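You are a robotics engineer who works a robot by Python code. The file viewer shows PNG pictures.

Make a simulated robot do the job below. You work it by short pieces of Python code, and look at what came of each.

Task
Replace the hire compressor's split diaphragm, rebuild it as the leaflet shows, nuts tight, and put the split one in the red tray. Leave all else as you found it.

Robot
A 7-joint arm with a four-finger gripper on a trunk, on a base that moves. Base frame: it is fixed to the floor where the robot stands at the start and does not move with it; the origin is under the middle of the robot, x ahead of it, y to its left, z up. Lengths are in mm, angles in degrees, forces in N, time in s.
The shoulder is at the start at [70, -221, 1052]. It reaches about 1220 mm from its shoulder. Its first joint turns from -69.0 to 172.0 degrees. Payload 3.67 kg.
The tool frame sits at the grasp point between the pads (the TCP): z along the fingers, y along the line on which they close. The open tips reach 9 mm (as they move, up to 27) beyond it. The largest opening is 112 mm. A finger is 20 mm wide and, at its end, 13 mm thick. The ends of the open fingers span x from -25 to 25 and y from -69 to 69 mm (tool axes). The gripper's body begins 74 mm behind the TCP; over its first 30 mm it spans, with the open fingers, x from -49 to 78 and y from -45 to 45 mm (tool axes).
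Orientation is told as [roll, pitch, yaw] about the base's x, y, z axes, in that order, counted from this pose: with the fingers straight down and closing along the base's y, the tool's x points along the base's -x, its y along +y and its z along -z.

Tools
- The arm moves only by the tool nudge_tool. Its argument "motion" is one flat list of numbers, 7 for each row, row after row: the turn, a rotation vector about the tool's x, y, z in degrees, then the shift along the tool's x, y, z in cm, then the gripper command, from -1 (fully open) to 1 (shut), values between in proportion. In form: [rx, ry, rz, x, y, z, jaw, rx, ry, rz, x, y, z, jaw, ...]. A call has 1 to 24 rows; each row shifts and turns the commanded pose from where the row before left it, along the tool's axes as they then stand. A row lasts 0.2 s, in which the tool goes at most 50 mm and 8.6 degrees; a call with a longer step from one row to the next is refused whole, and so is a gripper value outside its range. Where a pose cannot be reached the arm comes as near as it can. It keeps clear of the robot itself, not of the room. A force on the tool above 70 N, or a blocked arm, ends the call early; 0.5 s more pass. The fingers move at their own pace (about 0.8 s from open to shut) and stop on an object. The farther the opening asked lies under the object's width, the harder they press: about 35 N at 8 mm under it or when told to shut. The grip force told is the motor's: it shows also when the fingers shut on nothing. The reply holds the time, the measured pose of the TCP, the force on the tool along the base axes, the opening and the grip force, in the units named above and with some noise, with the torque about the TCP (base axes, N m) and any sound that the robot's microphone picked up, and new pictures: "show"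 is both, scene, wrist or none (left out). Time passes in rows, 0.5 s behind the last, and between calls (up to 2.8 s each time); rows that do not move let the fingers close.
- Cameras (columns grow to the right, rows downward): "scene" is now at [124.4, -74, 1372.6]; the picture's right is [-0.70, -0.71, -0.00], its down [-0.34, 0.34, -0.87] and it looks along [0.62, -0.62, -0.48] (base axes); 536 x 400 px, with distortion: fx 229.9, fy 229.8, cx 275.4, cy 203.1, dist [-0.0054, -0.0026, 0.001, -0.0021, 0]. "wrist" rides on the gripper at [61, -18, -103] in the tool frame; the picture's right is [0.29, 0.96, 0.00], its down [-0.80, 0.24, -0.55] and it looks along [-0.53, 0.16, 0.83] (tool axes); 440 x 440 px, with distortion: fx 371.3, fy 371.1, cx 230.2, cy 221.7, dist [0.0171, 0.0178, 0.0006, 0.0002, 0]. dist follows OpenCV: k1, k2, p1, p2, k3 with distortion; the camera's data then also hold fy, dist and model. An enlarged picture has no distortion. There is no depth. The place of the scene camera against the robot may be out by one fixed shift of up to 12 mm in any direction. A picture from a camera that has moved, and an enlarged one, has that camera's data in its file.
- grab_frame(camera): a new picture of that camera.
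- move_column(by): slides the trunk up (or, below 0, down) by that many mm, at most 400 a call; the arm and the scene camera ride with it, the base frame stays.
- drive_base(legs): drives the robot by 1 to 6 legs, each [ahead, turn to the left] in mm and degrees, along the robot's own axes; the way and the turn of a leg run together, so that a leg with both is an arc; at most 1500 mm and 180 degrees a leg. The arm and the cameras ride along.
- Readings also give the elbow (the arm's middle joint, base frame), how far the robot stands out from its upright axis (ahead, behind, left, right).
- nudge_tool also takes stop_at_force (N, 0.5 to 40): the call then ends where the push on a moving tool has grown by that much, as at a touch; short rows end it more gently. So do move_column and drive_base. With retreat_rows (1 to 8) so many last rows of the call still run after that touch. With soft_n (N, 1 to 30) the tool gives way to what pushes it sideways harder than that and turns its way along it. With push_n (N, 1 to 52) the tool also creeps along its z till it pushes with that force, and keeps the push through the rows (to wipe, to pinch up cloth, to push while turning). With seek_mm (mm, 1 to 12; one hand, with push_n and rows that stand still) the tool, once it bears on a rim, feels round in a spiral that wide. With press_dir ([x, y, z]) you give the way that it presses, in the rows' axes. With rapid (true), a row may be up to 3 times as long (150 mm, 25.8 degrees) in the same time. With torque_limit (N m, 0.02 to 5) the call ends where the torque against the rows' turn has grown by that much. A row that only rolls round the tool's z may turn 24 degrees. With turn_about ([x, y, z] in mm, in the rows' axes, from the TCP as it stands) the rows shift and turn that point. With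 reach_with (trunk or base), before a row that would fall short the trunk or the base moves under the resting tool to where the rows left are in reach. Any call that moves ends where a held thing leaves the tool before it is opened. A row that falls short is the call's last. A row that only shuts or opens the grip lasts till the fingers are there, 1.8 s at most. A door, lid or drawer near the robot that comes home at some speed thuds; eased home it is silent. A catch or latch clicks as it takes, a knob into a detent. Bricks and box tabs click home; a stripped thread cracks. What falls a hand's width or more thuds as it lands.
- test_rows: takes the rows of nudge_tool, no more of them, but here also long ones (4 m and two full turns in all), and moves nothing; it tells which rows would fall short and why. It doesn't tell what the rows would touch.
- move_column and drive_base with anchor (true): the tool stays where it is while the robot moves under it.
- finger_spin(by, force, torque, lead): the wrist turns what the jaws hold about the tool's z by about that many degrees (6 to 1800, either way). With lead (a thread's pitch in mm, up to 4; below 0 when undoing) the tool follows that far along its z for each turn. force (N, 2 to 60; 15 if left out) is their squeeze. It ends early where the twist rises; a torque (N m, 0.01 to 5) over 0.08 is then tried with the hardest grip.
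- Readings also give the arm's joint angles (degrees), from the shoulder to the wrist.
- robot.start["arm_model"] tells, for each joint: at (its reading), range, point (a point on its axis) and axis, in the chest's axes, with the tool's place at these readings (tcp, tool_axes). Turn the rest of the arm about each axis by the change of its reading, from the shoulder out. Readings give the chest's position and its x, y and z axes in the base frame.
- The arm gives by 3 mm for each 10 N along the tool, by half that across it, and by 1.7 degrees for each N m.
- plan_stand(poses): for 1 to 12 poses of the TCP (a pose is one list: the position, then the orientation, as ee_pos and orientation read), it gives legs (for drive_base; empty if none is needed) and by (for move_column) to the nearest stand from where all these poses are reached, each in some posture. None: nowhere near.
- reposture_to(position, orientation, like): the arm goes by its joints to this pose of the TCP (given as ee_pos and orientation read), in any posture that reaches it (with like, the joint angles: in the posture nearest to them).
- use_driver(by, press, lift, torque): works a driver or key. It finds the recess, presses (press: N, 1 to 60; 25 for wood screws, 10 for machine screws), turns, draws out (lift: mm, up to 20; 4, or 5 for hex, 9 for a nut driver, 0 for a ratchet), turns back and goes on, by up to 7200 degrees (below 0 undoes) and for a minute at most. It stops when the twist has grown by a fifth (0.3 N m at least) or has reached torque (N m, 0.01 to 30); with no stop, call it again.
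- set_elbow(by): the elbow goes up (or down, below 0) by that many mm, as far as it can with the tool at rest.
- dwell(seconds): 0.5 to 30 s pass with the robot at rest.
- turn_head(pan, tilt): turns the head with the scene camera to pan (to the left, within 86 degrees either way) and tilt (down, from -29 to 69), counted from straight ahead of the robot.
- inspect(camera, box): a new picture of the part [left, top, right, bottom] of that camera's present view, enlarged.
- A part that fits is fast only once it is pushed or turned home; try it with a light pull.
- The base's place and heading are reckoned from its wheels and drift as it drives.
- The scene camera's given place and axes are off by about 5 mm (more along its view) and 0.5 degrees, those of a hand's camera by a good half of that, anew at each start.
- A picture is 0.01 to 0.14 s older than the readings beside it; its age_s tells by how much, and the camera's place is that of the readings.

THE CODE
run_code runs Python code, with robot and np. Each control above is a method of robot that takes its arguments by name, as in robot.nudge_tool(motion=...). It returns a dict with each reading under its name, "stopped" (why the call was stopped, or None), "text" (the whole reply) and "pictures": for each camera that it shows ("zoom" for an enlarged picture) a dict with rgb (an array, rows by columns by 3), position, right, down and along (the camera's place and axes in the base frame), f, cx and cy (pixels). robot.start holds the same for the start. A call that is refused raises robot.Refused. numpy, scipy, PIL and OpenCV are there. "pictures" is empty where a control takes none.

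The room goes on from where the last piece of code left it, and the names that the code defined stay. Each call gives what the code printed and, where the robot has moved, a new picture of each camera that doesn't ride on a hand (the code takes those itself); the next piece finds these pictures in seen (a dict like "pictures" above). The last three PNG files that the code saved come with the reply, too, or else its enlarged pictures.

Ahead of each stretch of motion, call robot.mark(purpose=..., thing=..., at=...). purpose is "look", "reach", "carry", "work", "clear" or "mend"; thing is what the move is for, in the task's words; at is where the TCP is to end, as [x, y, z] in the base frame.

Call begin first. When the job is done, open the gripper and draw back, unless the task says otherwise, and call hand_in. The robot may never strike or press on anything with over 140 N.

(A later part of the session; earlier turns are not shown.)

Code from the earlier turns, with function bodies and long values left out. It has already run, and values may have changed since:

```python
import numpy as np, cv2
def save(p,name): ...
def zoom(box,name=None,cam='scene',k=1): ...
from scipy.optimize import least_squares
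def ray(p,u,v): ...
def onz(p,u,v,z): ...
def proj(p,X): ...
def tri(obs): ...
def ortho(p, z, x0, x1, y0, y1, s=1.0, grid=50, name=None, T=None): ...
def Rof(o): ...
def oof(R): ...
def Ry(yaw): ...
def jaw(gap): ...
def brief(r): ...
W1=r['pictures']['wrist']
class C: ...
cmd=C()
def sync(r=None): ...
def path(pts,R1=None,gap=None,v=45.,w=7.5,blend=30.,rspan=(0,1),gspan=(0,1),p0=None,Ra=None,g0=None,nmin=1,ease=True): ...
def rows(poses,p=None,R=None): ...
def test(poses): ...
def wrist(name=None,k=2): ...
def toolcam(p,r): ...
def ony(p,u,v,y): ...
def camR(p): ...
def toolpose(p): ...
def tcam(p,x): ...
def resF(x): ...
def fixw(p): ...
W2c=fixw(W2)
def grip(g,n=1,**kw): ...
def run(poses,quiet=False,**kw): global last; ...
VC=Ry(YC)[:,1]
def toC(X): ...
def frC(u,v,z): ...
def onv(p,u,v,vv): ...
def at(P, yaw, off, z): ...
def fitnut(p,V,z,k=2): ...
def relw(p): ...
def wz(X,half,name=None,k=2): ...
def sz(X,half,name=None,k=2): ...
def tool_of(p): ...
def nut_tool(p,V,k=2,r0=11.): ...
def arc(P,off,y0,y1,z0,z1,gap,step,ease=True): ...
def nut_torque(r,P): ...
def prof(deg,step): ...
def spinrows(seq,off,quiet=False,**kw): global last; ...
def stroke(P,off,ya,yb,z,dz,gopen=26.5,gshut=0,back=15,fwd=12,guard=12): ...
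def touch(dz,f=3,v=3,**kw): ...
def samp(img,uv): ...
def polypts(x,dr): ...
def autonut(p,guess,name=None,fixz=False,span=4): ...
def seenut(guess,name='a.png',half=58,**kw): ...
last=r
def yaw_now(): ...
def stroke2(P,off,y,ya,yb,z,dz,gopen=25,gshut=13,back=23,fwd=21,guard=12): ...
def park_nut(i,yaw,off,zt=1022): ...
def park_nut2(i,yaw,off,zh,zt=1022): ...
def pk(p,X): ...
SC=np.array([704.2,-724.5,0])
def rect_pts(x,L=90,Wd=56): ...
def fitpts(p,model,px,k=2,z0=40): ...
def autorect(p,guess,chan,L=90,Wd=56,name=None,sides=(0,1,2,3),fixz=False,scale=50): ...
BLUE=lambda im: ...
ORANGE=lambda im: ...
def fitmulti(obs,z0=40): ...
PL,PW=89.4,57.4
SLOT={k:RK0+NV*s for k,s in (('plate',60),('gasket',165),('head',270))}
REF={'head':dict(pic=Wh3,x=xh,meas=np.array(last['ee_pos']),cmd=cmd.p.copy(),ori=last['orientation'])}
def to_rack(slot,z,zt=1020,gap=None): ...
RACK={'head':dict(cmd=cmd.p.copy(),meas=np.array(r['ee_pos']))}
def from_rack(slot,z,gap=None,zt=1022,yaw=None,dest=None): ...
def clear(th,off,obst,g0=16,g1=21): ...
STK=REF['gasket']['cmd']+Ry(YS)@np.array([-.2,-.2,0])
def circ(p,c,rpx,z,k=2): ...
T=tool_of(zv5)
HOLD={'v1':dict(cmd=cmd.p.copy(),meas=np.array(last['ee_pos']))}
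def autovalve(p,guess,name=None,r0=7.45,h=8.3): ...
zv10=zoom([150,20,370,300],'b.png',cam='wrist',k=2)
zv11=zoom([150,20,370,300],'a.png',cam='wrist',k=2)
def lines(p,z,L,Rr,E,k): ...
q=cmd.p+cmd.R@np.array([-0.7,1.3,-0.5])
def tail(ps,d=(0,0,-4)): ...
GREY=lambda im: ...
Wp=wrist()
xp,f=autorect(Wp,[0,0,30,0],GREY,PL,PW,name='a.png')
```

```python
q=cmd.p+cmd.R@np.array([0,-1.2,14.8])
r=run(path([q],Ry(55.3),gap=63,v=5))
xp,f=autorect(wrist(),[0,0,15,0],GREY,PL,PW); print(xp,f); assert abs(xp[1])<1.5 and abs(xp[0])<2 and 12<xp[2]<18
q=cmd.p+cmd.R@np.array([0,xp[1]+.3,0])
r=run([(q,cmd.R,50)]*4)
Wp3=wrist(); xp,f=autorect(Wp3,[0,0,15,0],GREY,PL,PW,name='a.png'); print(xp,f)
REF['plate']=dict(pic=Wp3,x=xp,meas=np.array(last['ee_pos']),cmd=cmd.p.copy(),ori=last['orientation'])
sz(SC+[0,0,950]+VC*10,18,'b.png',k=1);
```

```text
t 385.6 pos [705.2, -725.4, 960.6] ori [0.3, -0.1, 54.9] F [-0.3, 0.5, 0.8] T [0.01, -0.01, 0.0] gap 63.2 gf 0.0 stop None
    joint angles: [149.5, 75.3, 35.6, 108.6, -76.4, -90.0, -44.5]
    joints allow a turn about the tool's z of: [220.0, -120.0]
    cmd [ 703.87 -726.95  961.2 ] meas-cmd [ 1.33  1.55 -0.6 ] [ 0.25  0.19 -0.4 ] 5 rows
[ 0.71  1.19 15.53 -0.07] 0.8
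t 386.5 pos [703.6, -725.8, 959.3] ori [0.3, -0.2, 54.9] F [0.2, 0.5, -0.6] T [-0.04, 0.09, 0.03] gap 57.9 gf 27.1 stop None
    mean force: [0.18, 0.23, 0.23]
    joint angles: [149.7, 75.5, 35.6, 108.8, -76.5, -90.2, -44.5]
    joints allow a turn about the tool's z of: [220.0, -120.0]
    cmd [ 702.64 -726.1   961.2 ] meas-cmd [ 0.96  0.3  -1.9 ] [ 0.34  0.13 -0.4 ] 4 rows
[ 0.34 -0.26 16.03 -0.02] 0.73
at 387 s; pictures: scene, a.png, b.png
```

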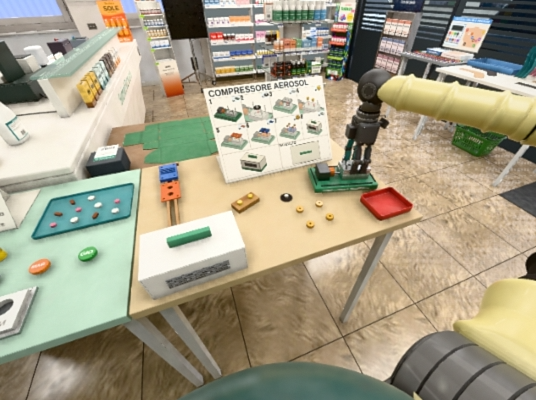

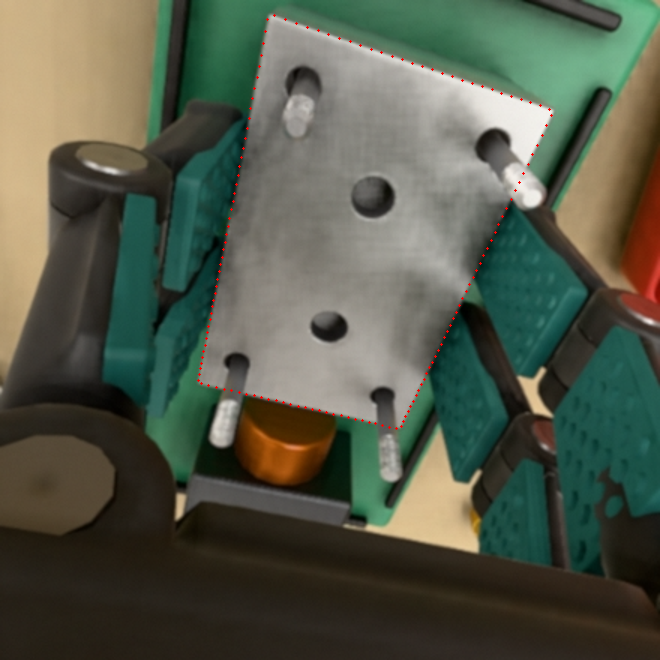

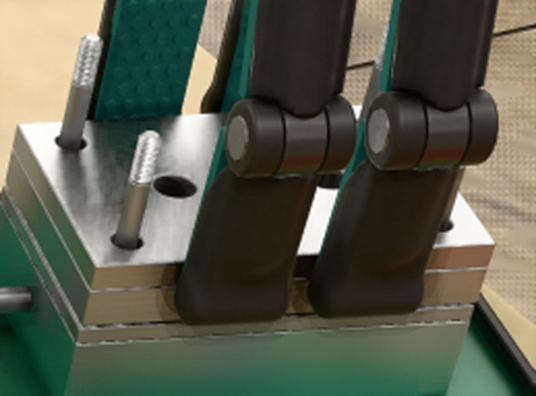

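```python
robot.mark(purpose='carry',thing='the valve plate, to the rack',at=list(SLOT['plate']+[0,0,924]))
r=run(path([cmd.p+[0,0,53]],v=5),stop_at_force=12)
sz(SC+[0,0,950],24,'b.png');
```

```text
t 389.5 pos [702.9, -724.7, 1012.6] ori [0.3, -0.2, 54.9] F [0.4, -0.6, -2.2] T [0.02, 0.03, 0.0] gap 57.9 gf 34.6 stop None
    joint angles: [152.5, 74.0, 37.6, 106.9, -73.4, -94.5, -45.0]
    joints allow a turn about the tool's z of: [220.0, -120.0]
    cmd [ 702.64 -726.1  1014.2 ] meas-cmd [ 0.26  1.4  -1.6 ] [ 0.34  0.13 -0.4 ] 13 rows
at 390 s; pictures: scene, b.png
```

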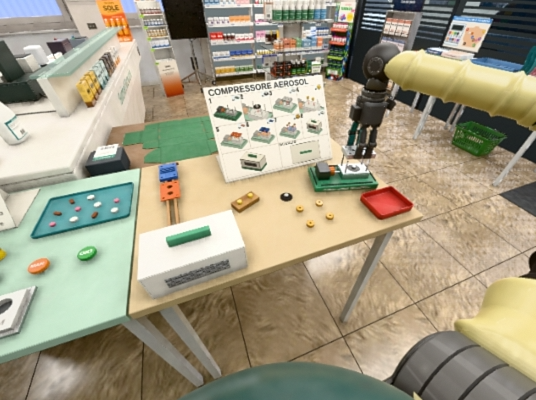

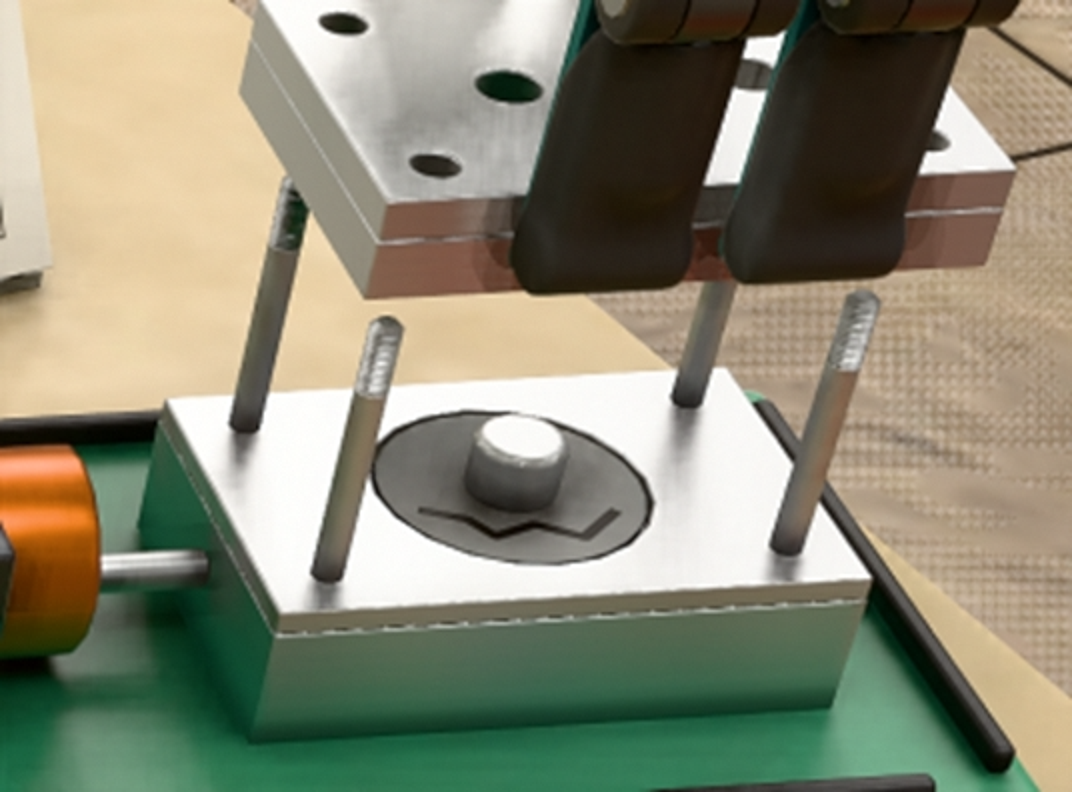

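```python
zD=sz(SC+[0,0,935],16)
r=run(to_rack('plate',932,zt=1016))
r=touch(14,f=3); assert r['stopped']
RACK['plate']=dict(cmd=cmd.p.copy(),meas=np.array(r['ee_pos']))
robot.mark(purpose='clear',thing='the valve plate',at=list(cmd.p+[0,0,40]))
r=grip(70)
Wpr=wrist('a.png',k=1)
zN=zoom([270,183,304,208],'b.png',k=2)
```

```text
t 393.4 pos [938.2, -191.3, 933.0] ori [0.1, 0.0, -19.1] F [-0.5, -0.6, -2.3] T [0.04, -0.03, 0.0] gap 57.9 gf 34.9 stop None
    joint angles: [132.3, 13.4, 47.7, 102.8, -49.6, -58.7, 64.4]
    joints allow a turn about the tool's z of: [140.0, -250.0]
    cmd [ 934.25 -189.48  932.  ] meas-cmd [ 3.95 -1.82  1.  ] [ 0.09 -0.03 -0.4 ] 17 rows
t 395.0 pos [938.2, -189.7, 921.5] ori [0.1, 0.0, -19.1] F [0.9, 0.1, -1.5] T [-0.04, -0.03, 0.01] gap 57.9 gf 35.0 stop stopped in row 5: the force on the tool changed by as much as was asked; the commanded pose now lies on the row's line, as far along as the tool got
    joint angles: [131.9, 12.9, 47.1, 103.0, -49.8, -57.6, 64.6]
    joints allow a turn about the tool's z of: [140.0, -250.0]
    stopped in row 5: the force on the tool changed by as much as was asked; the commanded pose now lies on the row's line, as far along as the tool got
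    cmd [ 934.25 -189.48  921.5 ] meas-cmd [ 3.95 -0.22  0.  ] [ 0.09 -0.03 -0.4 ] 5 rows
t 396.0 pos [938.3, -189.9, 921.3] ori [0.1, 0.0, -19.1] F [-0.2, 0.0, 0.1] T [0.0, -0.02, 0.0] gap 69.9 gf 0.1 stop None
    mean force: [0.11, -0.1, -0.3]
    joint angles: [131.9, 12.9, 47.1, 103.0, -49.8, -57.6, 64.6]
    joints allow a turn about the tool's z of: [140.0, -250.0]
    cmd [ 934.25 -189.48  921.5 ] meas-cmd [ 4.05 -0.42 -0.2 ] [ 0.09 -0.03 -0.4 ] 1 rows
at 396 s; pictures: scene, a.png, b.png
```

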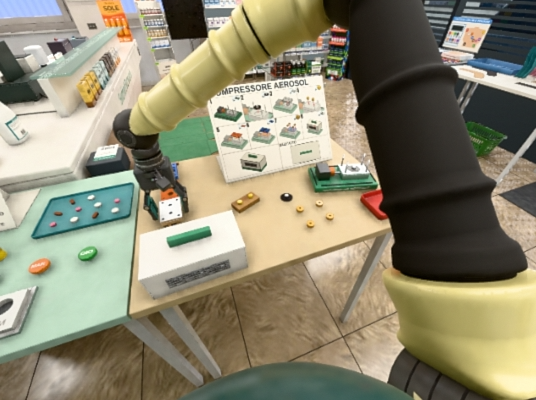

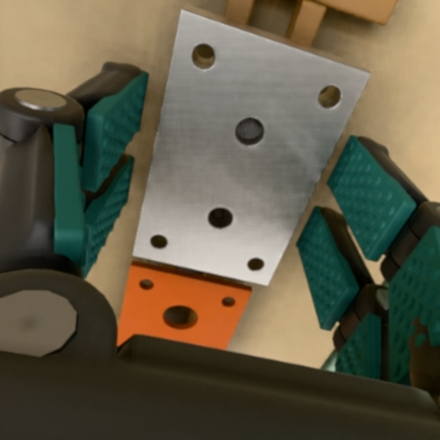

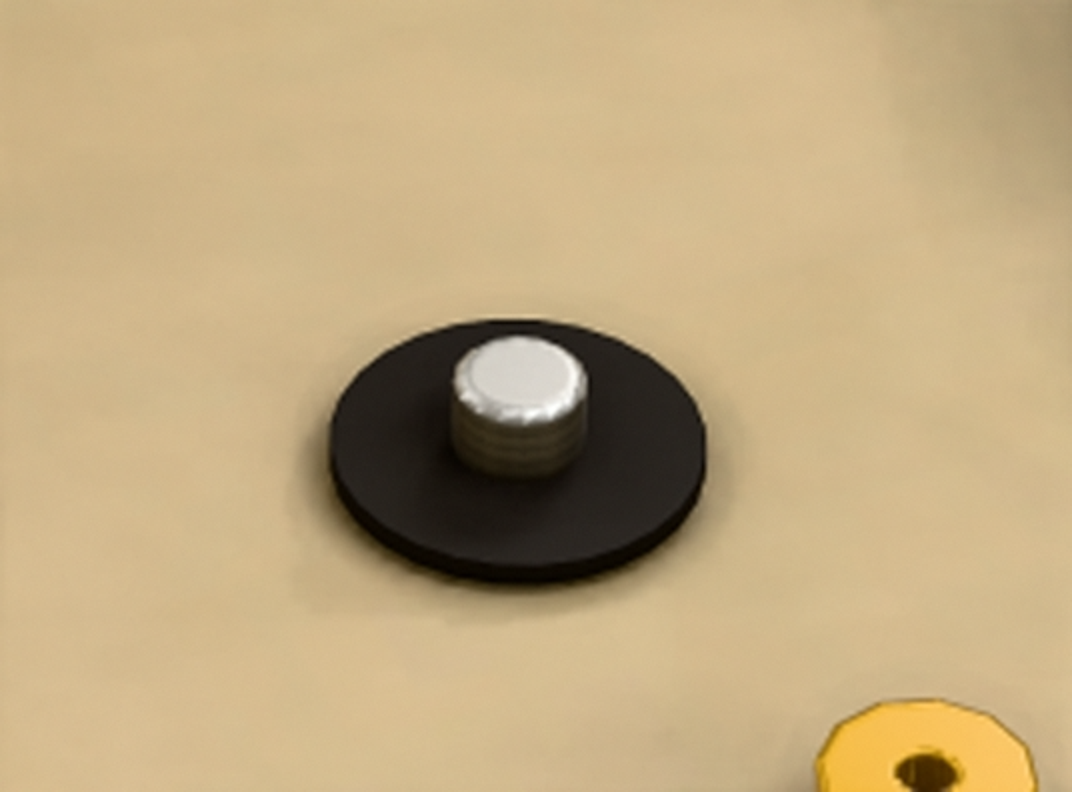

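```python
xr,f=autorect(Wpr,[0,0,16,0],lambda im: im[...,2]*2-im[...,0],PL,PW); print(xr,f); RACK['plate']['x']=xr
robot.mark(purpose='reach',thing='the split diaphragm',at=list(STK+[0,0,959]))
ps=from_rack('plate',976,gap=24,dest=STK+[.3,.6,0],zt=1020)
ps=tail([(p,R,g if i>2 else 70) for i,(p,R,g) in enumerate(ps)])
r=run(ps)
Wd=wrist(); last=robot.dwell(seconds=1); brief(last)
Wd2=wrist('a.png')
d=cv2.phaseCorrelate(cv2.cvtColor(Wd['rgb'][0:100,150:400],cv2.COLOR_RGB2GRAY).astype(np.float32),cv2.cvtColor(Wd2['rgb'][0:100,150:400],cv2.COLOR_RGB2GRAY).astype(np.float32)); print(d)
```

```text
[ 0.56  0.07 15.84  0.05] 0.79
t 400.9 pos [703.7, -724.6, 969.8] ori [0.4, -0.3, 55.2] F [0.3, 1.0, 0.3] T [-0.02, 0.03, 0.01] gap 24.2 gf 0.1 stop None
    joint angles: [149.8, 75.3, 36.5, 108.3, -75.8, -91.2, -44.9]
    joints allow a turn about the tool's z of: [220.0, -120.0]
    cmd [ 702.68 -726.17  972.  ] meas-cmd [ 1.02  1.57 -2.2 ] [ 0.47  0.16 -0.3 ] 21 rows
t 401.9 pos [703.6, -724.7, 969.8] ori [0.4, -0.3, 55.2] F [0.4, 0.0, -0.7] T [0.03, 0.01, -0.01] gap 24.2 gf 0.0 stop None
    mean force: [0.07, 0.04, -0.05]
    joint angles: [149.8, 75.3, 36.5, 108.3, -75.8, -91.2, -44.9]
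((-0.08649560280169055, 0.15148004832704487), 0.9605396148681641)
at 402 s; pictures: scene, a.png
```

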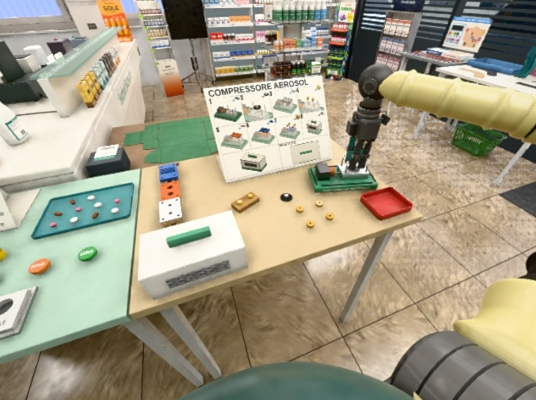

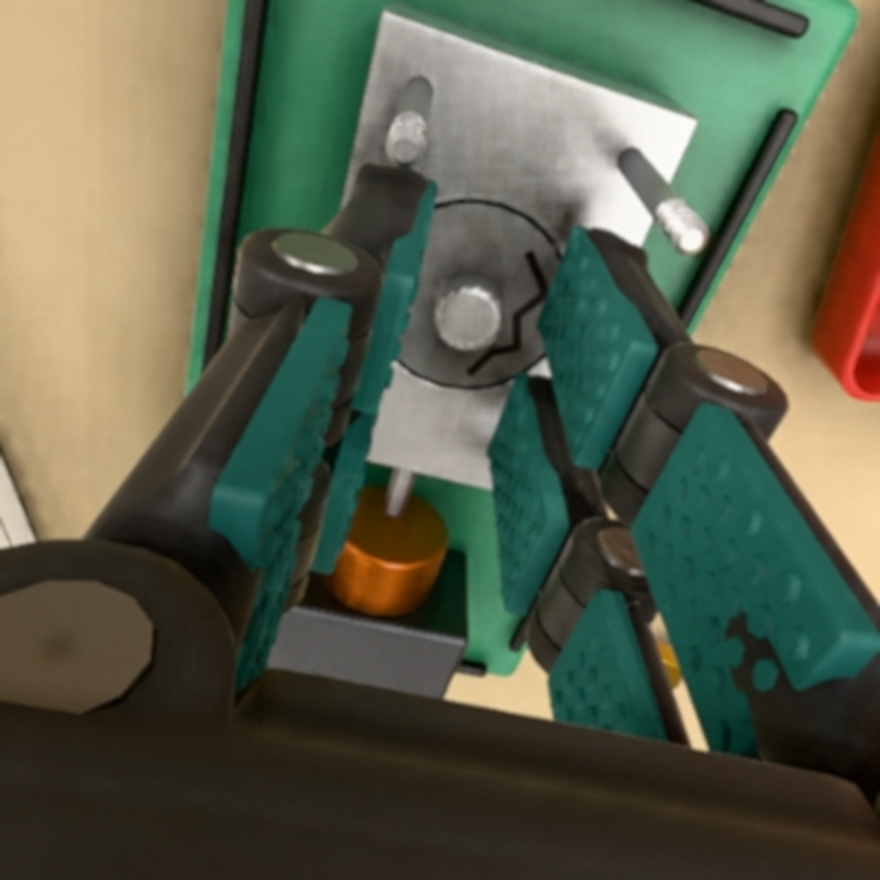

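```python
xb,f=autorect(Wd2,[0,0,40,0],GREY,PL,PW); print(xb,f)
print(fitpts(Wd2,[(PL/2,-PW/2),(PL/2,PW/2),(35,-20,-43),(35,20,-43)],[(385,10),(696,122),(404,150),(693,239)]))
T=tool_of(Wd2); print(onz(T,445/2,477/2,40))
for z in (30,32): print(circ(Wd2,(467,318),33,z))
zd=wz(cmd.p+cmd.R@np.array([0,0,38]),62,'a.png')
```

```text
[-0.06  0.41 41.96  0.19] 0.41
Traceback (most recent call last):
  File "code92", line 2, in <module>
    print(fitpts(Wd2,[(PL/2,-PW/2),(PL/2,PW/2),(35,-20,-43),(35,20,-43)],[(385,10),(696,122),(404,150),(693,239)]))
          ~~~~~~^^^^^^^^^^^^^^^^^^^^^^^^^^^^^^^^^^^^^^^^^^^^^^^^^^^^^^^^^^^^^^^^^^^^^^^^^^^^^^^^^^^^^^^^^^^^^^^^^^
  File "code54", line 5, in fitpts
    q=tool_of(p); model=np.array(model,float); px=np.array(px,float)/k
                        ~~~~~~~~^^^^^^^^^^^^^
ValueError: setting an array element with a sequence. The requested array has an inhomogeneous shape after 1 dimensions. The detected shape was (4,) + inhomogeneous part.
at 402 s; pictures: none, as the robot has not moved
```

```python
print(fitpts(Wd2,[(PL/2,-PW/2,0),(PL/2,PW/2,0),(35,-20,-43),(35,20,-43)],[(385,10),(696,122),(404,150),(693,239)]))
print(fitpts(Wd2,[(PL/2,-PW/2,0),(PL/2,PW/2,0),(-PL/2,0,0)],[(385,10),(696,122),(415,471)]))
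T=tool_of(Wd2); print(onz(T,445/2,477/2,40))
zd=wz(cmd.p+cmd.R@np.array([0,0,38]),62,'a.png')
```

```text
(array([-0.43,  1.14, 41.54,  0.22]), np.float64(2.09))
(array([-0.44,  1.  , 42.76,  0.19]), np.float64(0.96))
[-42.91   8.13  40.  ]
at 402 s; pictures: a.png
```

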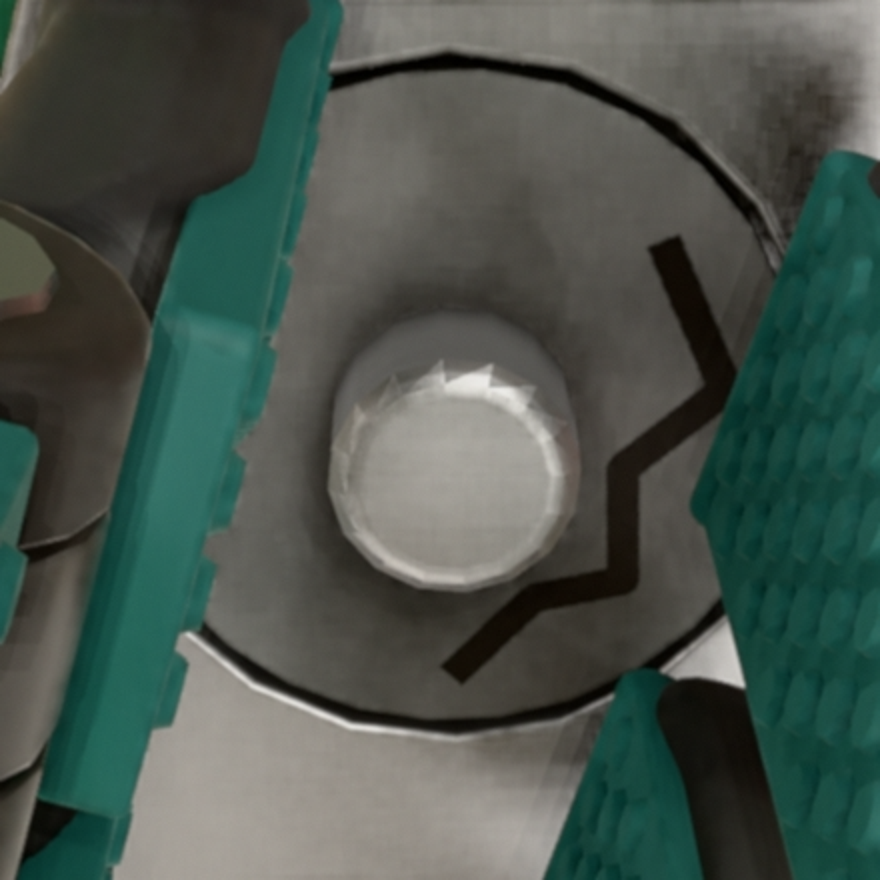

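```python
def fitcirc(p,pts,z,k=2):
    T=tool_of(p); P=np.array([onz(T,u/k,v/k,z)[:2] for u,v in pts])
    s=least_squares(lambda x:np.linalg.norm(P-x[:2],axis=1)-x[2],np.r_[P.mean(0),10]); return s.x,np.abs(s.fun).max().round(2)
print(fitcirc(zd,[(448,52),(573,68),(680,118),(722,617),(455,735),(352,722),(256,680),(200,632),(332,72)],42))
print(fitcirc(zd,[(450,70),(568,86),(670,136),(455,720),(357,708),(722,600),(332,88),(203,622)],42))
for z in (32,33.5,35): print(circ(zd,(453,475),126,z))
```

```text
(array([-0.14,  0.91, 20.84]), np.float64(0.24))
(array([-0.17,  0.83, 19.93]), np.float64(0.12))
(array([ 0.6 ,  0.56, 32.  ]), np.float64(7.111125490934665))
(array([-0.04,  0.76, 33.5 ]), np.float64(7.191668311798772))
(array([-0.68,  0.97, 35.  ]), np.float64(7.272211132662876))
at 402 s; pictures: none, as the robot has not moved
```

```python
q=cmd.p+cmd.R@np.array([-0.15,0.8,13.0])
r=run(path([q],gap=19,v=4))
zd2=wz(cmd.p+cmd.R@np.array([0,0,22]),62,'a.png')
xb,f=autorect(wrist(),[0,0,29,0],GREY,PL,PW); print(xb,f)
```

```text
t 404.1 pos [703.0, -724.2, 956.8] ori [-0.1, -0.4, 55.1] F [0.7, 0.4, 0.3] T [-0.02, -0.02, -0.02] gap 20.2 gf 0.1 stop None
    joint angles: [148.8, 76.2, 37.0, 109.1, -77.0, -90.5, -44.6]
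    joints allow a turn about the tool's z of: [220.0, -120.0]
    cmd [ 702.1  -725.59  959.  ] meas-cmd [ 0.9   1.39 -2.2 ] [ 0.27 -0.31 -0.4 ] 6 rows
[-0.31 -0.08 28.84 -0.16] 0.39
at 404 s; pictures: scene, a.png
```

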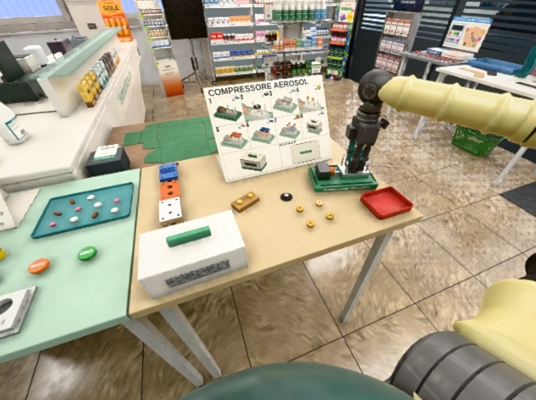

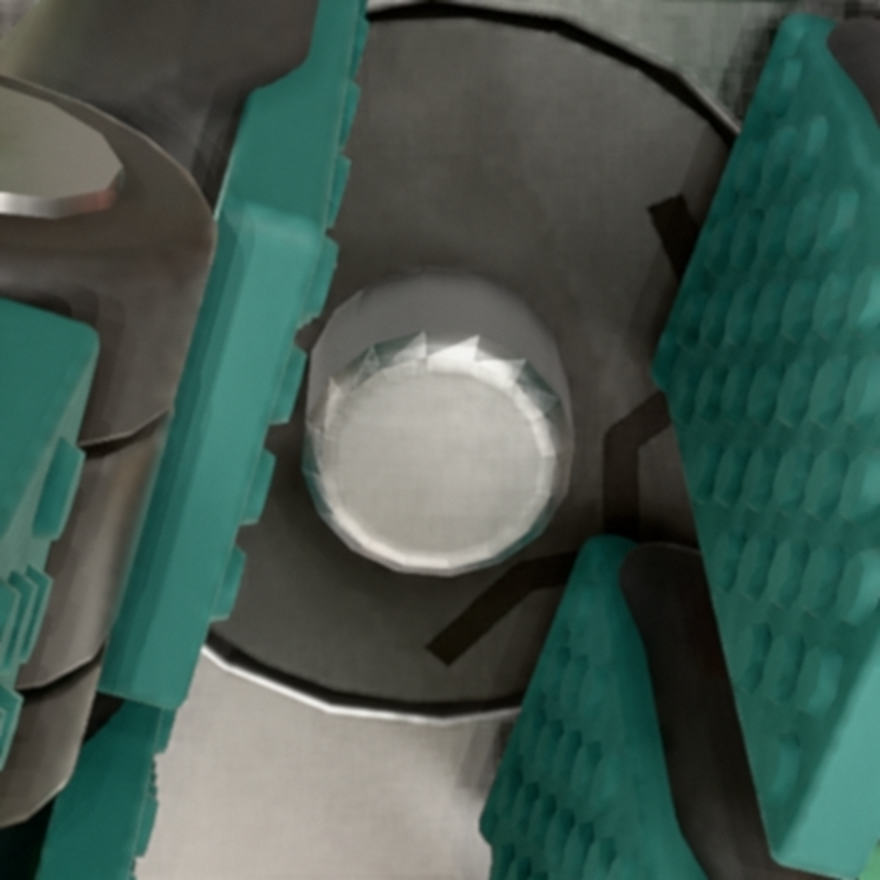

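```python
r=grip(5.5,3)
Wd3=wrist('a.png'); xb,f=autorect(Wd3,[0,0,29,0],GREY,PL,PW); print(xb,f)
REF['dia']=dict(pic=Wd3,x=xb,meas=np.array(last['ee_pos']),cmd=cmd.p.copy(),z=wz(cmd.p+cmd.R@np.array([0,0,22]),75))
W1c=fixw(W1); TR=np.array([onz(W1c,u/2,v/2,902) for u,v in [(455,96),(730,213),(620,415),(372,335)]]); print(TR,TR.mean(0))
assert 8.5<r['finger_gap']<15
robot.mark(purpose='carry',thing='the split diaphragm, to the red tray',at=[*TR.mean(0)[:2],914])
r=run(path([cmd.p+[0,0,12]],v=4),stop_at_force=8)
sz(SC+[0,0,945],18,'b.png',k=1);
```

```text
t 405.1 pos [703.0, -724.5, 957.0] ori [0.0, -0.2, 55.1] F [0.9, 0.9, -0.4] T [-0.03, 0.01, 0.02] gap 9.0 gf 21.5 stop None
    mean force: [-0.14, 0.48, 0.56]
    joint angles: [148.8, 76.1, 36.9, 109.0, -77.0, -90.6, -44.6]
    joints allow a turn about the tool's z of: [220.0, -120.0]
    cmd [ 702.1  -725.59  959.  ] meas-cmd [ 0.9   1.09 -2.  ] [ 0.16 -0.11 -0.4 ] 3 rows
[-0.65 -1.11 28.68  1.39] 0.43
[[ 490.48 -735.65  902.  ]
 [ 531.49 -628.38  902.  ]
 [ 624.12 -659.3   902.  ]
 [ 584.89 -771.17  902.  ]] [ 557.74 -698.63  902.  ]
t 406.4 pos [703.5, -724.9, 970.6] ori [0.0, -0.2, 55.1] F [1.3, 0.0, 0.0] T [0.02, 0.03, 0.0] gap 9.0 gf 21.3 stop None
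    joint angles: [149.5, 75.6, 37.2, 108.6, -76.3, -91.4, -44.7]
    joints allow a turn about the tool's z of: [220.0, -120.0]
    cmd [ 702.1  -725.59  971.  ] meas-cmd [ 1.4   0.69 -0.4 ] [ 0.16 -0.11 -0.4 ] 5 rows
at 406 s; pictures: scene, a.png, b.png
```

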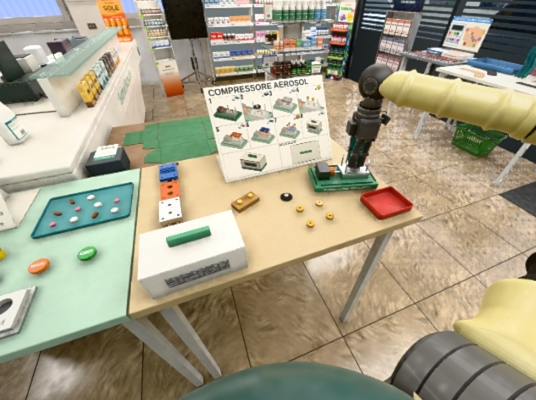

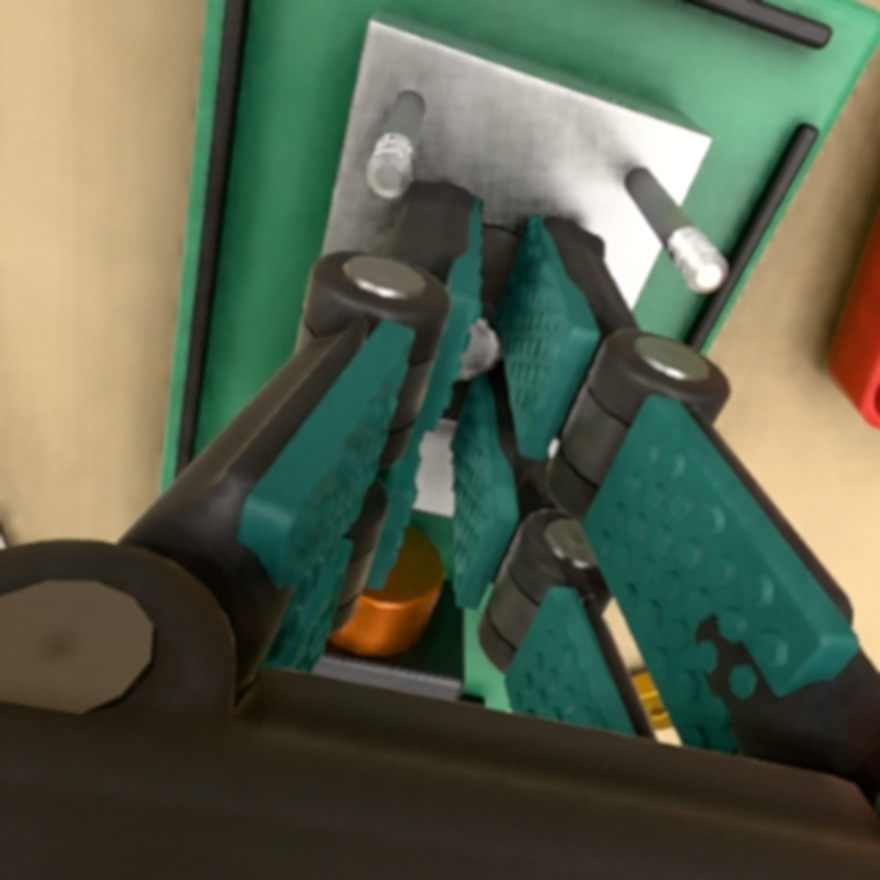

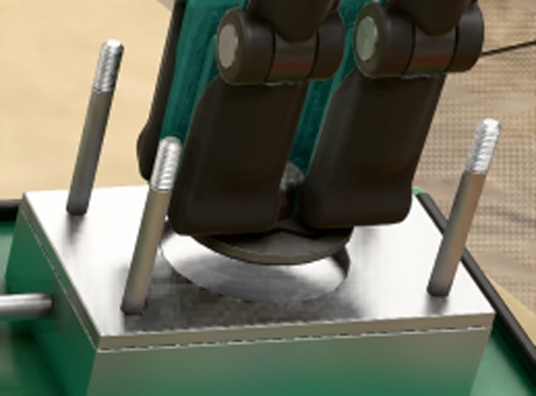

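```python
TC=np.array([558,-698,0.])
r=run(path([cmd.p+[0,0,62],TC+[0,0,1020],TC+[0,0,922]],blend=[18,50]))
r=touch(14,f=2.5); assert r['stopped']
robot.mark(purpose='clear',thing='the split diaphragm',at=list(cmd.p+[0,0,40]))
r=grip(26,quiet=True); wrist('a.png',k=1)
a=onz(zN,520/2,447/2,885.5); b=onz(zN,520/2,372/2,896); print(a,b)
print(tri([(W2c,483/2,578/2),(zN,520/2,372/2)]))
zE=sz(SC+[0,0,935],18,'b.png',k=1)
```

```text
t 408.7 pos [559.6, -696.2, 920.3] ori [0.1, -0.2, 55.1] F [0.3, -0.3, -0.1] T [-0.01, 0.0, 0.0] gap 9.0 gf 21.0 stop None
    joint angles: [145.1, 99.8, 51.4, 125.7, -87.1, -107.7, -42.2]
    joints allow a turn about the tool's z of: [210.0, -130.0]
    cmd [ 558. -698.  922.] meas-cmd [ 1.6  1.8 -1.7] [ 0.22 -0.03 -0.4 ] 9 rows
t 409.9 pos [558.1, -695.5, 915.6] ori [0.0, -0.2, 55.1] F [1.4, -0.5, 1.3] T [0.01, -0.02, 0.0] gap 9.0 gf 20.7 stop stopped in row 4: the force on the tool changed by as much as was asked; the commanded pose now lies on the row's line, as far along as the tool got
    joint angles: [144.9, 100.2, 51.3, 125.8, -87.5, -107.5, -42.4]
    joints allow a turn about the tool's z of: [210.0, -130.0]
    stopped in row 4: the force on the tool changed by as much as was asked; the commanded pose now lies on the row's line, as far along as the tool got
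    cmd [ 558.  -698.   915.6] meas-cmd [0.1 2.5 0. ] [ 0.16 -0.11 -0.4 ] 5 rows
[ 778.73 -494.63  885.5 ] [ 778.66 -494.11  896.  ]
(array([ 781.7, -497.1,  892.4]), [0.1, 0.1])
at 411 s; pictures: scene, a.png, b.png
```

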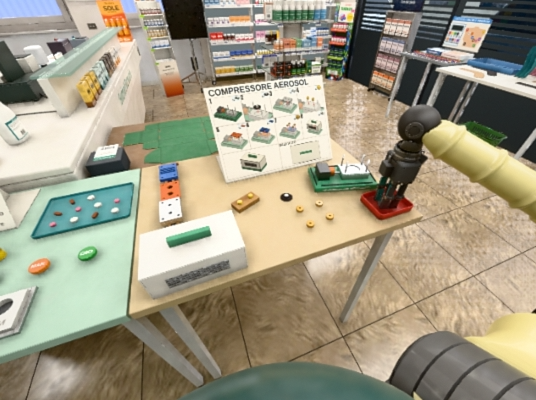

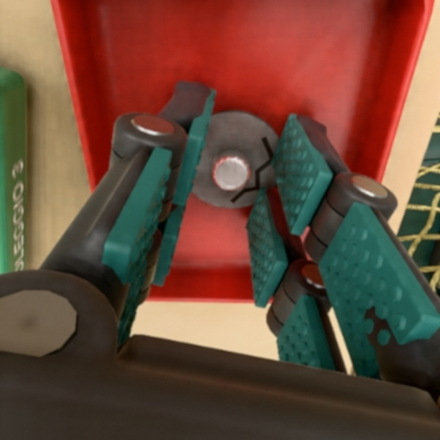

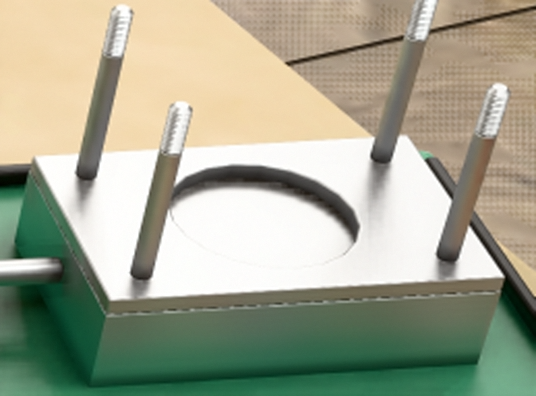

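```python
ND=np.array([780.5,-497.5,0])
robot.mark(purpose='reach',thing='the new diaphragm',at=list(ND+[0,0,912]))
r=run(tail(path([cmd.p+[0,0,62],ND+[0,0,975],ND+[0,0,929]],gap=24,blend=[32,35])))
zn=wz(cmd.p+cmd.R@np.array([0,0,38]),70,'a.png')
```

```text
t 413.4 pos [780.5, -496.2, 925.1] ori [0.2, -0.2, 55.2] F [-0.1, -0.6, -0.6] T [0.0, -0.02, -0.02] gap 24.3 gf 0.1 stop None
    joint angles: [131.2, 57.9, 50.9, 119.4, -72.7, -77.9, -19.2]
    joints allow a turn about the tool's z of: [280.0, -150.0]
    cmd [ 780.5 -497.5  925. ] meas-cmd [0.  1.3 0.1] [ 0.28  0.05 -0.3 ] 14 rows
at 413 s; pictures: scene, a.png
```

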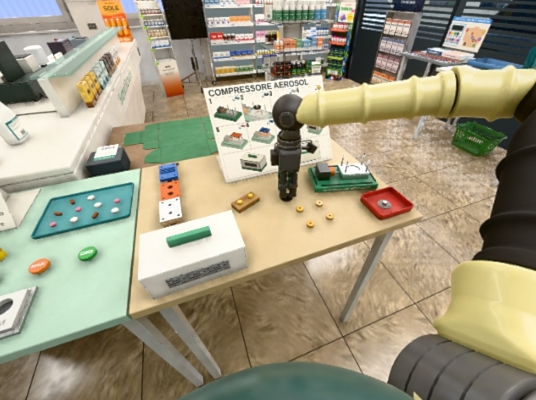

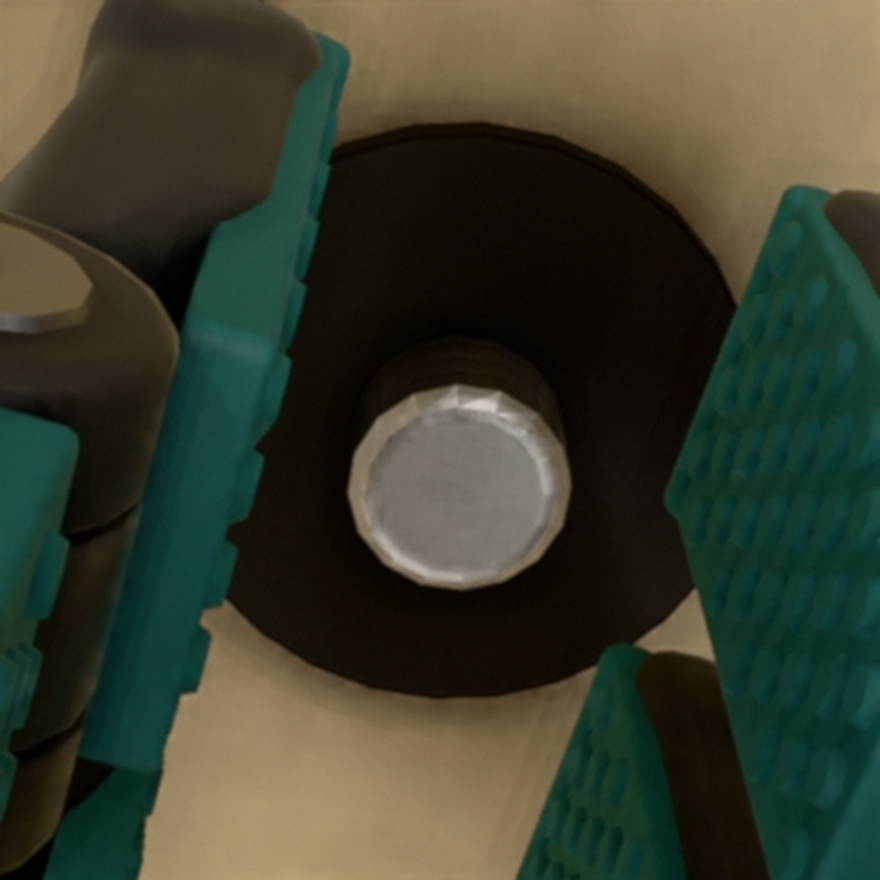

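```python
for z in (41,42.5,44): print(z,fitcirc(zn,[(410,138),(485,136),(620,178),(690,588),(575,676),(460,698),(345,679),(230,600),(332,162)],z),circ(zn,(460,487),111,z-8.5))
c,_=fitcirc(zn,[(410,138),(485,136),(620,178),(690,588),(575,676),(460,698),(345,679),(230,600),(332,162)],42.3)
assert np.abs(c[:2]).max()<3 and abs(c[2]-20)<.5
q=cmd.p+cmd.R@np.array([c[0],c[1],13.0])
r=run(path([q],gap=19,v=4))
zn2=wz(cmd.p+cmd.R@np.array([0,0,22]),62,'a.png')
```

```text
41 (array([-0.73,  1.32, 19.41]), np.float64(0.2)) (array([-0.48,  1.46, 32.5 ]), np.float64(7.141508376103622))
42.5 (array([-1.34,  1.52, 19.61]), np.float64(0.2)) (array([-1.13,  1.67, 34.  ]), np.float64(7.22209108802307))
44 (array([-1.95,  1.72, 19.82]), np.float64(0.2)) (array([-1.78,  1.88, 35.5 ]), np.float64(7.302673799942524))
t 415.2 pos [780.9, -495.7, 913.2] ori [0.5, -0.4, 55.2] F [-0.2, 0.0, 0.7] T [-0.01, -0.03, 0.04] gap 19.2 gf 0.0 stop None
    joint angles: [130.5, 57.8, 50.3, 119.8, -73.6, -76.7, -18.9]
    joints allow a turn about the tool's z of: [280.0, -150.0]
    cmd [ 779.98 -495.62  912.  ] meas-cmd [ 0.92 -0.08  1.2 ] [ 0.61  0.18 -0.3 ] 6 rows
at 415 s; pictures: scene, a.png
```

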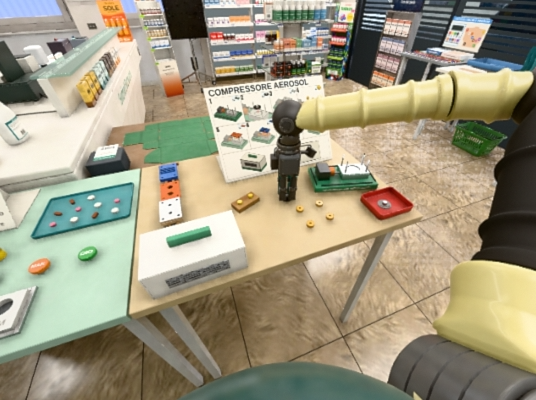

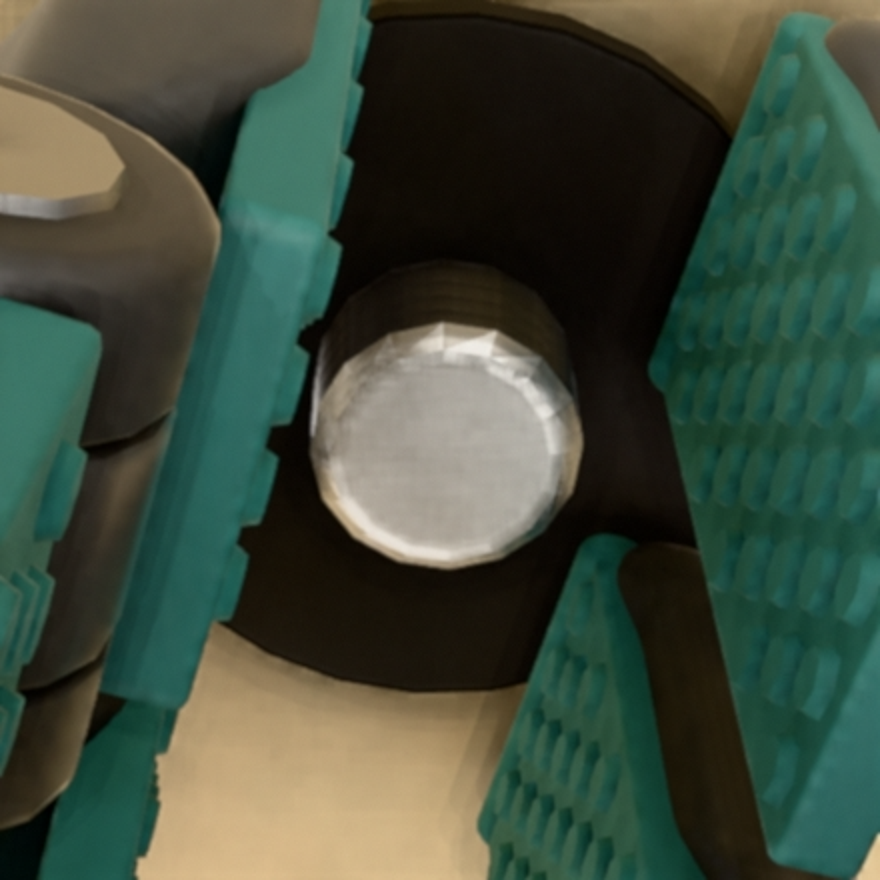

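```python
r=grip(5.5,3); assert 8.3<r['finger_gap']<10
D=REF['dia']['cmd'].copy()
robot.mark(purpose='carry',thing='the new diaphragm, into the block',at=list(D))
ps=path([cmd.p+[0,0,115],[D[0],D[1],1030],[D[0],D[1],1000]],blend=[60,20])
ps=ps[:-1]+path([[D[0],D[1],967]],p0=ps[-2][0],v=12)
r=run(ps)
Wn=wrist('a.png'); sz(SC+[0,0,945],18,'b.png',k=1);
```

```text
t 416.6 pos [782.3, -494.8, 912.3] ori [0.5, 0.0, 55.1] F [-0.5, 0.5, 0.3] T [-0.03, 0.0, 0.04] gap 9.2 gf 23.1 stop None
    mean force: [-0.08, 0.1, 0.85]
    joint angles: [130.5, 57.5, 50.2, 119.6, -73.5, -76.9, -18.9]
    joints allow a turn about the tool's z of: [280.0, -150.0]
    cmd [ 779.98 -495.62  912.  ] meas-cmd [2.32 0.82 0.3 ] [ 0.28  0.41 -0.4 ] 3 rows
t 420.6 pos [702.7, -725.8, 967.7] ori [0.3, -0.1, 55.3] F [-0.3, 0.5, -0.3] T [0.04, 0.01, 0.0] gap 8.9 gf 22.2 stop None
    joint angles: [141.9, 77.6, 46.6, 108.6, -77.9, -94.4, -44.1]
    joints allow a turn about the tool's z of: [210.0, -120.0]
    cmd [ 702.1  -725.59  967.  ] meas-cmd [ 0.6  -0.21  0.7 ] [ 0.25  0.19 -0.2 ] 15 rows
at 421 s; pictures: scene, a.png, b.png
```

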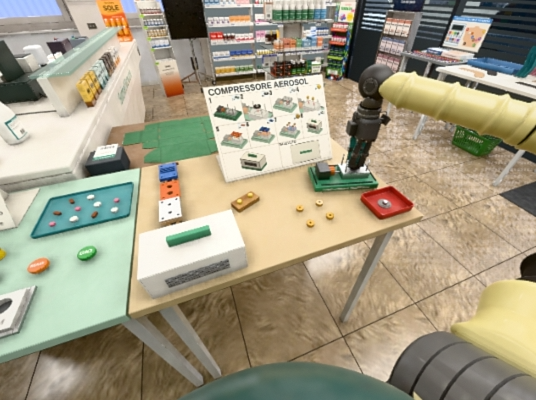

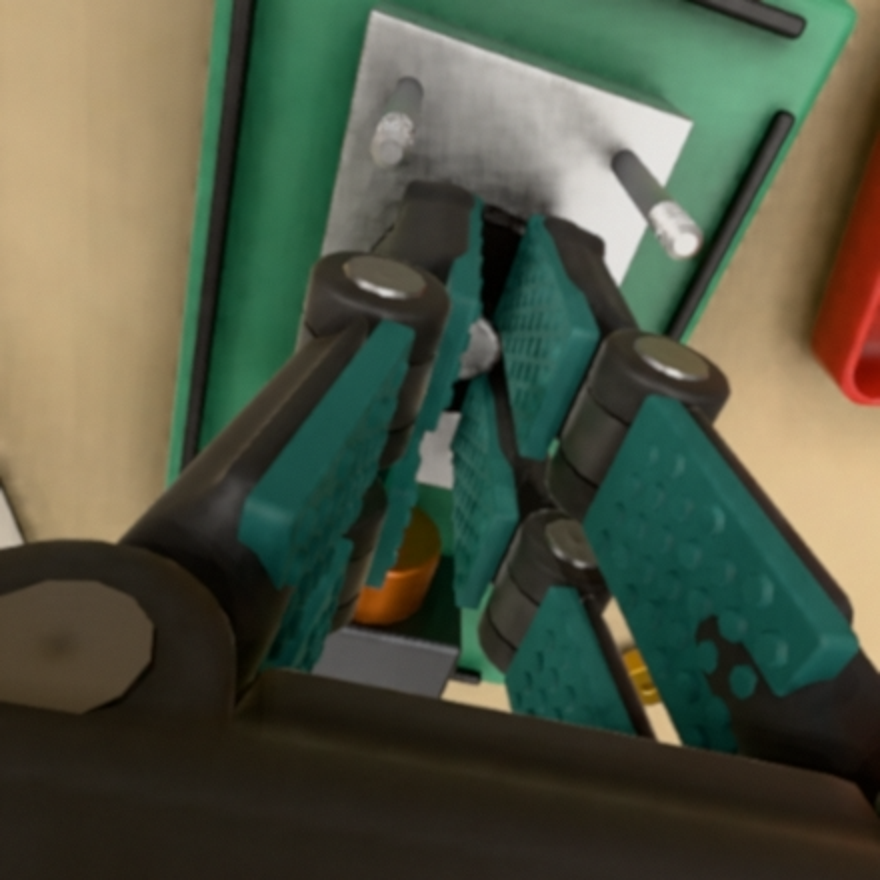

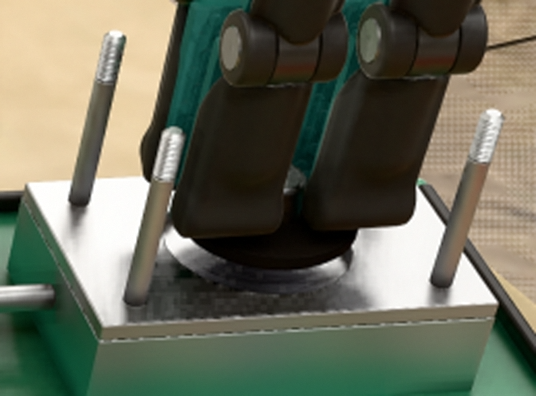

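```python
def blockfit(p,c1,c2,far,s1,s2,k=2,h=43):
    q=tool_of(p); M=np.array([(PL/2,-PW/2,0),(PL/2,PW/2,0),(35,-20,-h),(35,20,-h)]); px=np.array([c1,c2,s1,s2],float)/k
    def f(x):
        e=(proj(q,rect_pts(x)(M))-px).ravel()
        P=onz(q,far[0]/k,far[1]/k,x[2])[:2]-x[:2]; a=np.radians(x[3]); return np.r_[e,(P[0]*np.cos(a)+P[1]*np.sin(a)+PL/2)*1.7]
    s=least_squares(f,[0,0,30,0]); return s.x,s.fun.round(1)
xa,e=blockfit(Wd3,(374,18),(712,135),(432,514),(388,179),(707,275)); print(xa,e)
xb,e=blockfit(Wn,(372,10),(693,122),(432,486),(387,151),(683,243)); print(xb,e,xb-xa)
print(blockfit(Wd2,(385,10),(696,122),(445,477),(404,150),(693,239)))
```

```text
[-0.99  0.46 29.31  0.04] [-1.2  1.9  0.9  1.7 -0.3 -1.8  0.6 -0.5 -0.6]
[-0.58 -0.65 38.7   0.1 ] [-0.1  0.7  0.7  0.3 -0.3 -0.7 -0.1 -0.  -0.2] [ 0.41 -1.12  9.39  0.06]
(array([-0.48,  1.25, 42.14,  0.17]), array([ 0.4,  1.5,  1.8, -0.1, -0. , -1.4, -1.5, -0.4,  1.3]))
at 421 s; pictures: none, as the robot has not moved
```

```python
q=cmd.p+cmd.R@np.array([0.2,-1.0,2.5])
r=run([(q,cmd.R,5.5)]+path([q+[0,0,-12]],p0=q,v=1.7,ease=False),stop_at_force=3)
Wn2=wrist('a.png'); sz(SC+[0,0,940],16,'b.png',k=1);
```

```text
t 422.5 pos [704.6, -724.4, 959.0] ori [0.3, -0.1, 55.2] F [0.3, -0.1, 0.4] T [0.0, 0.0, 0.02] gap 8.9 gf 22.6 stop stopped in row 7: the force on the tool changed by as much as was asked; the commanded pose now lies on the row's line, as far along as the tool got
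    joint angles: [141.5, 77.6, 46.1, 108.6, -78.3, -93.6, -44.2]
    joints allow a turn about the tool's z of: [210.0, -120.0]
    stopped in row 7: the force on the tool changed by as much as was asked; the commanded pose now lies on the row's line, as far along as the tool got
    cmd [ 702.82 -726.32  959.  ] meas-cmd [1.78 1.92 0.  ] [ 0.25  0.19 -0.3 ] 9 rows
at 422 s; pictures: scene, a.png, b.png
```

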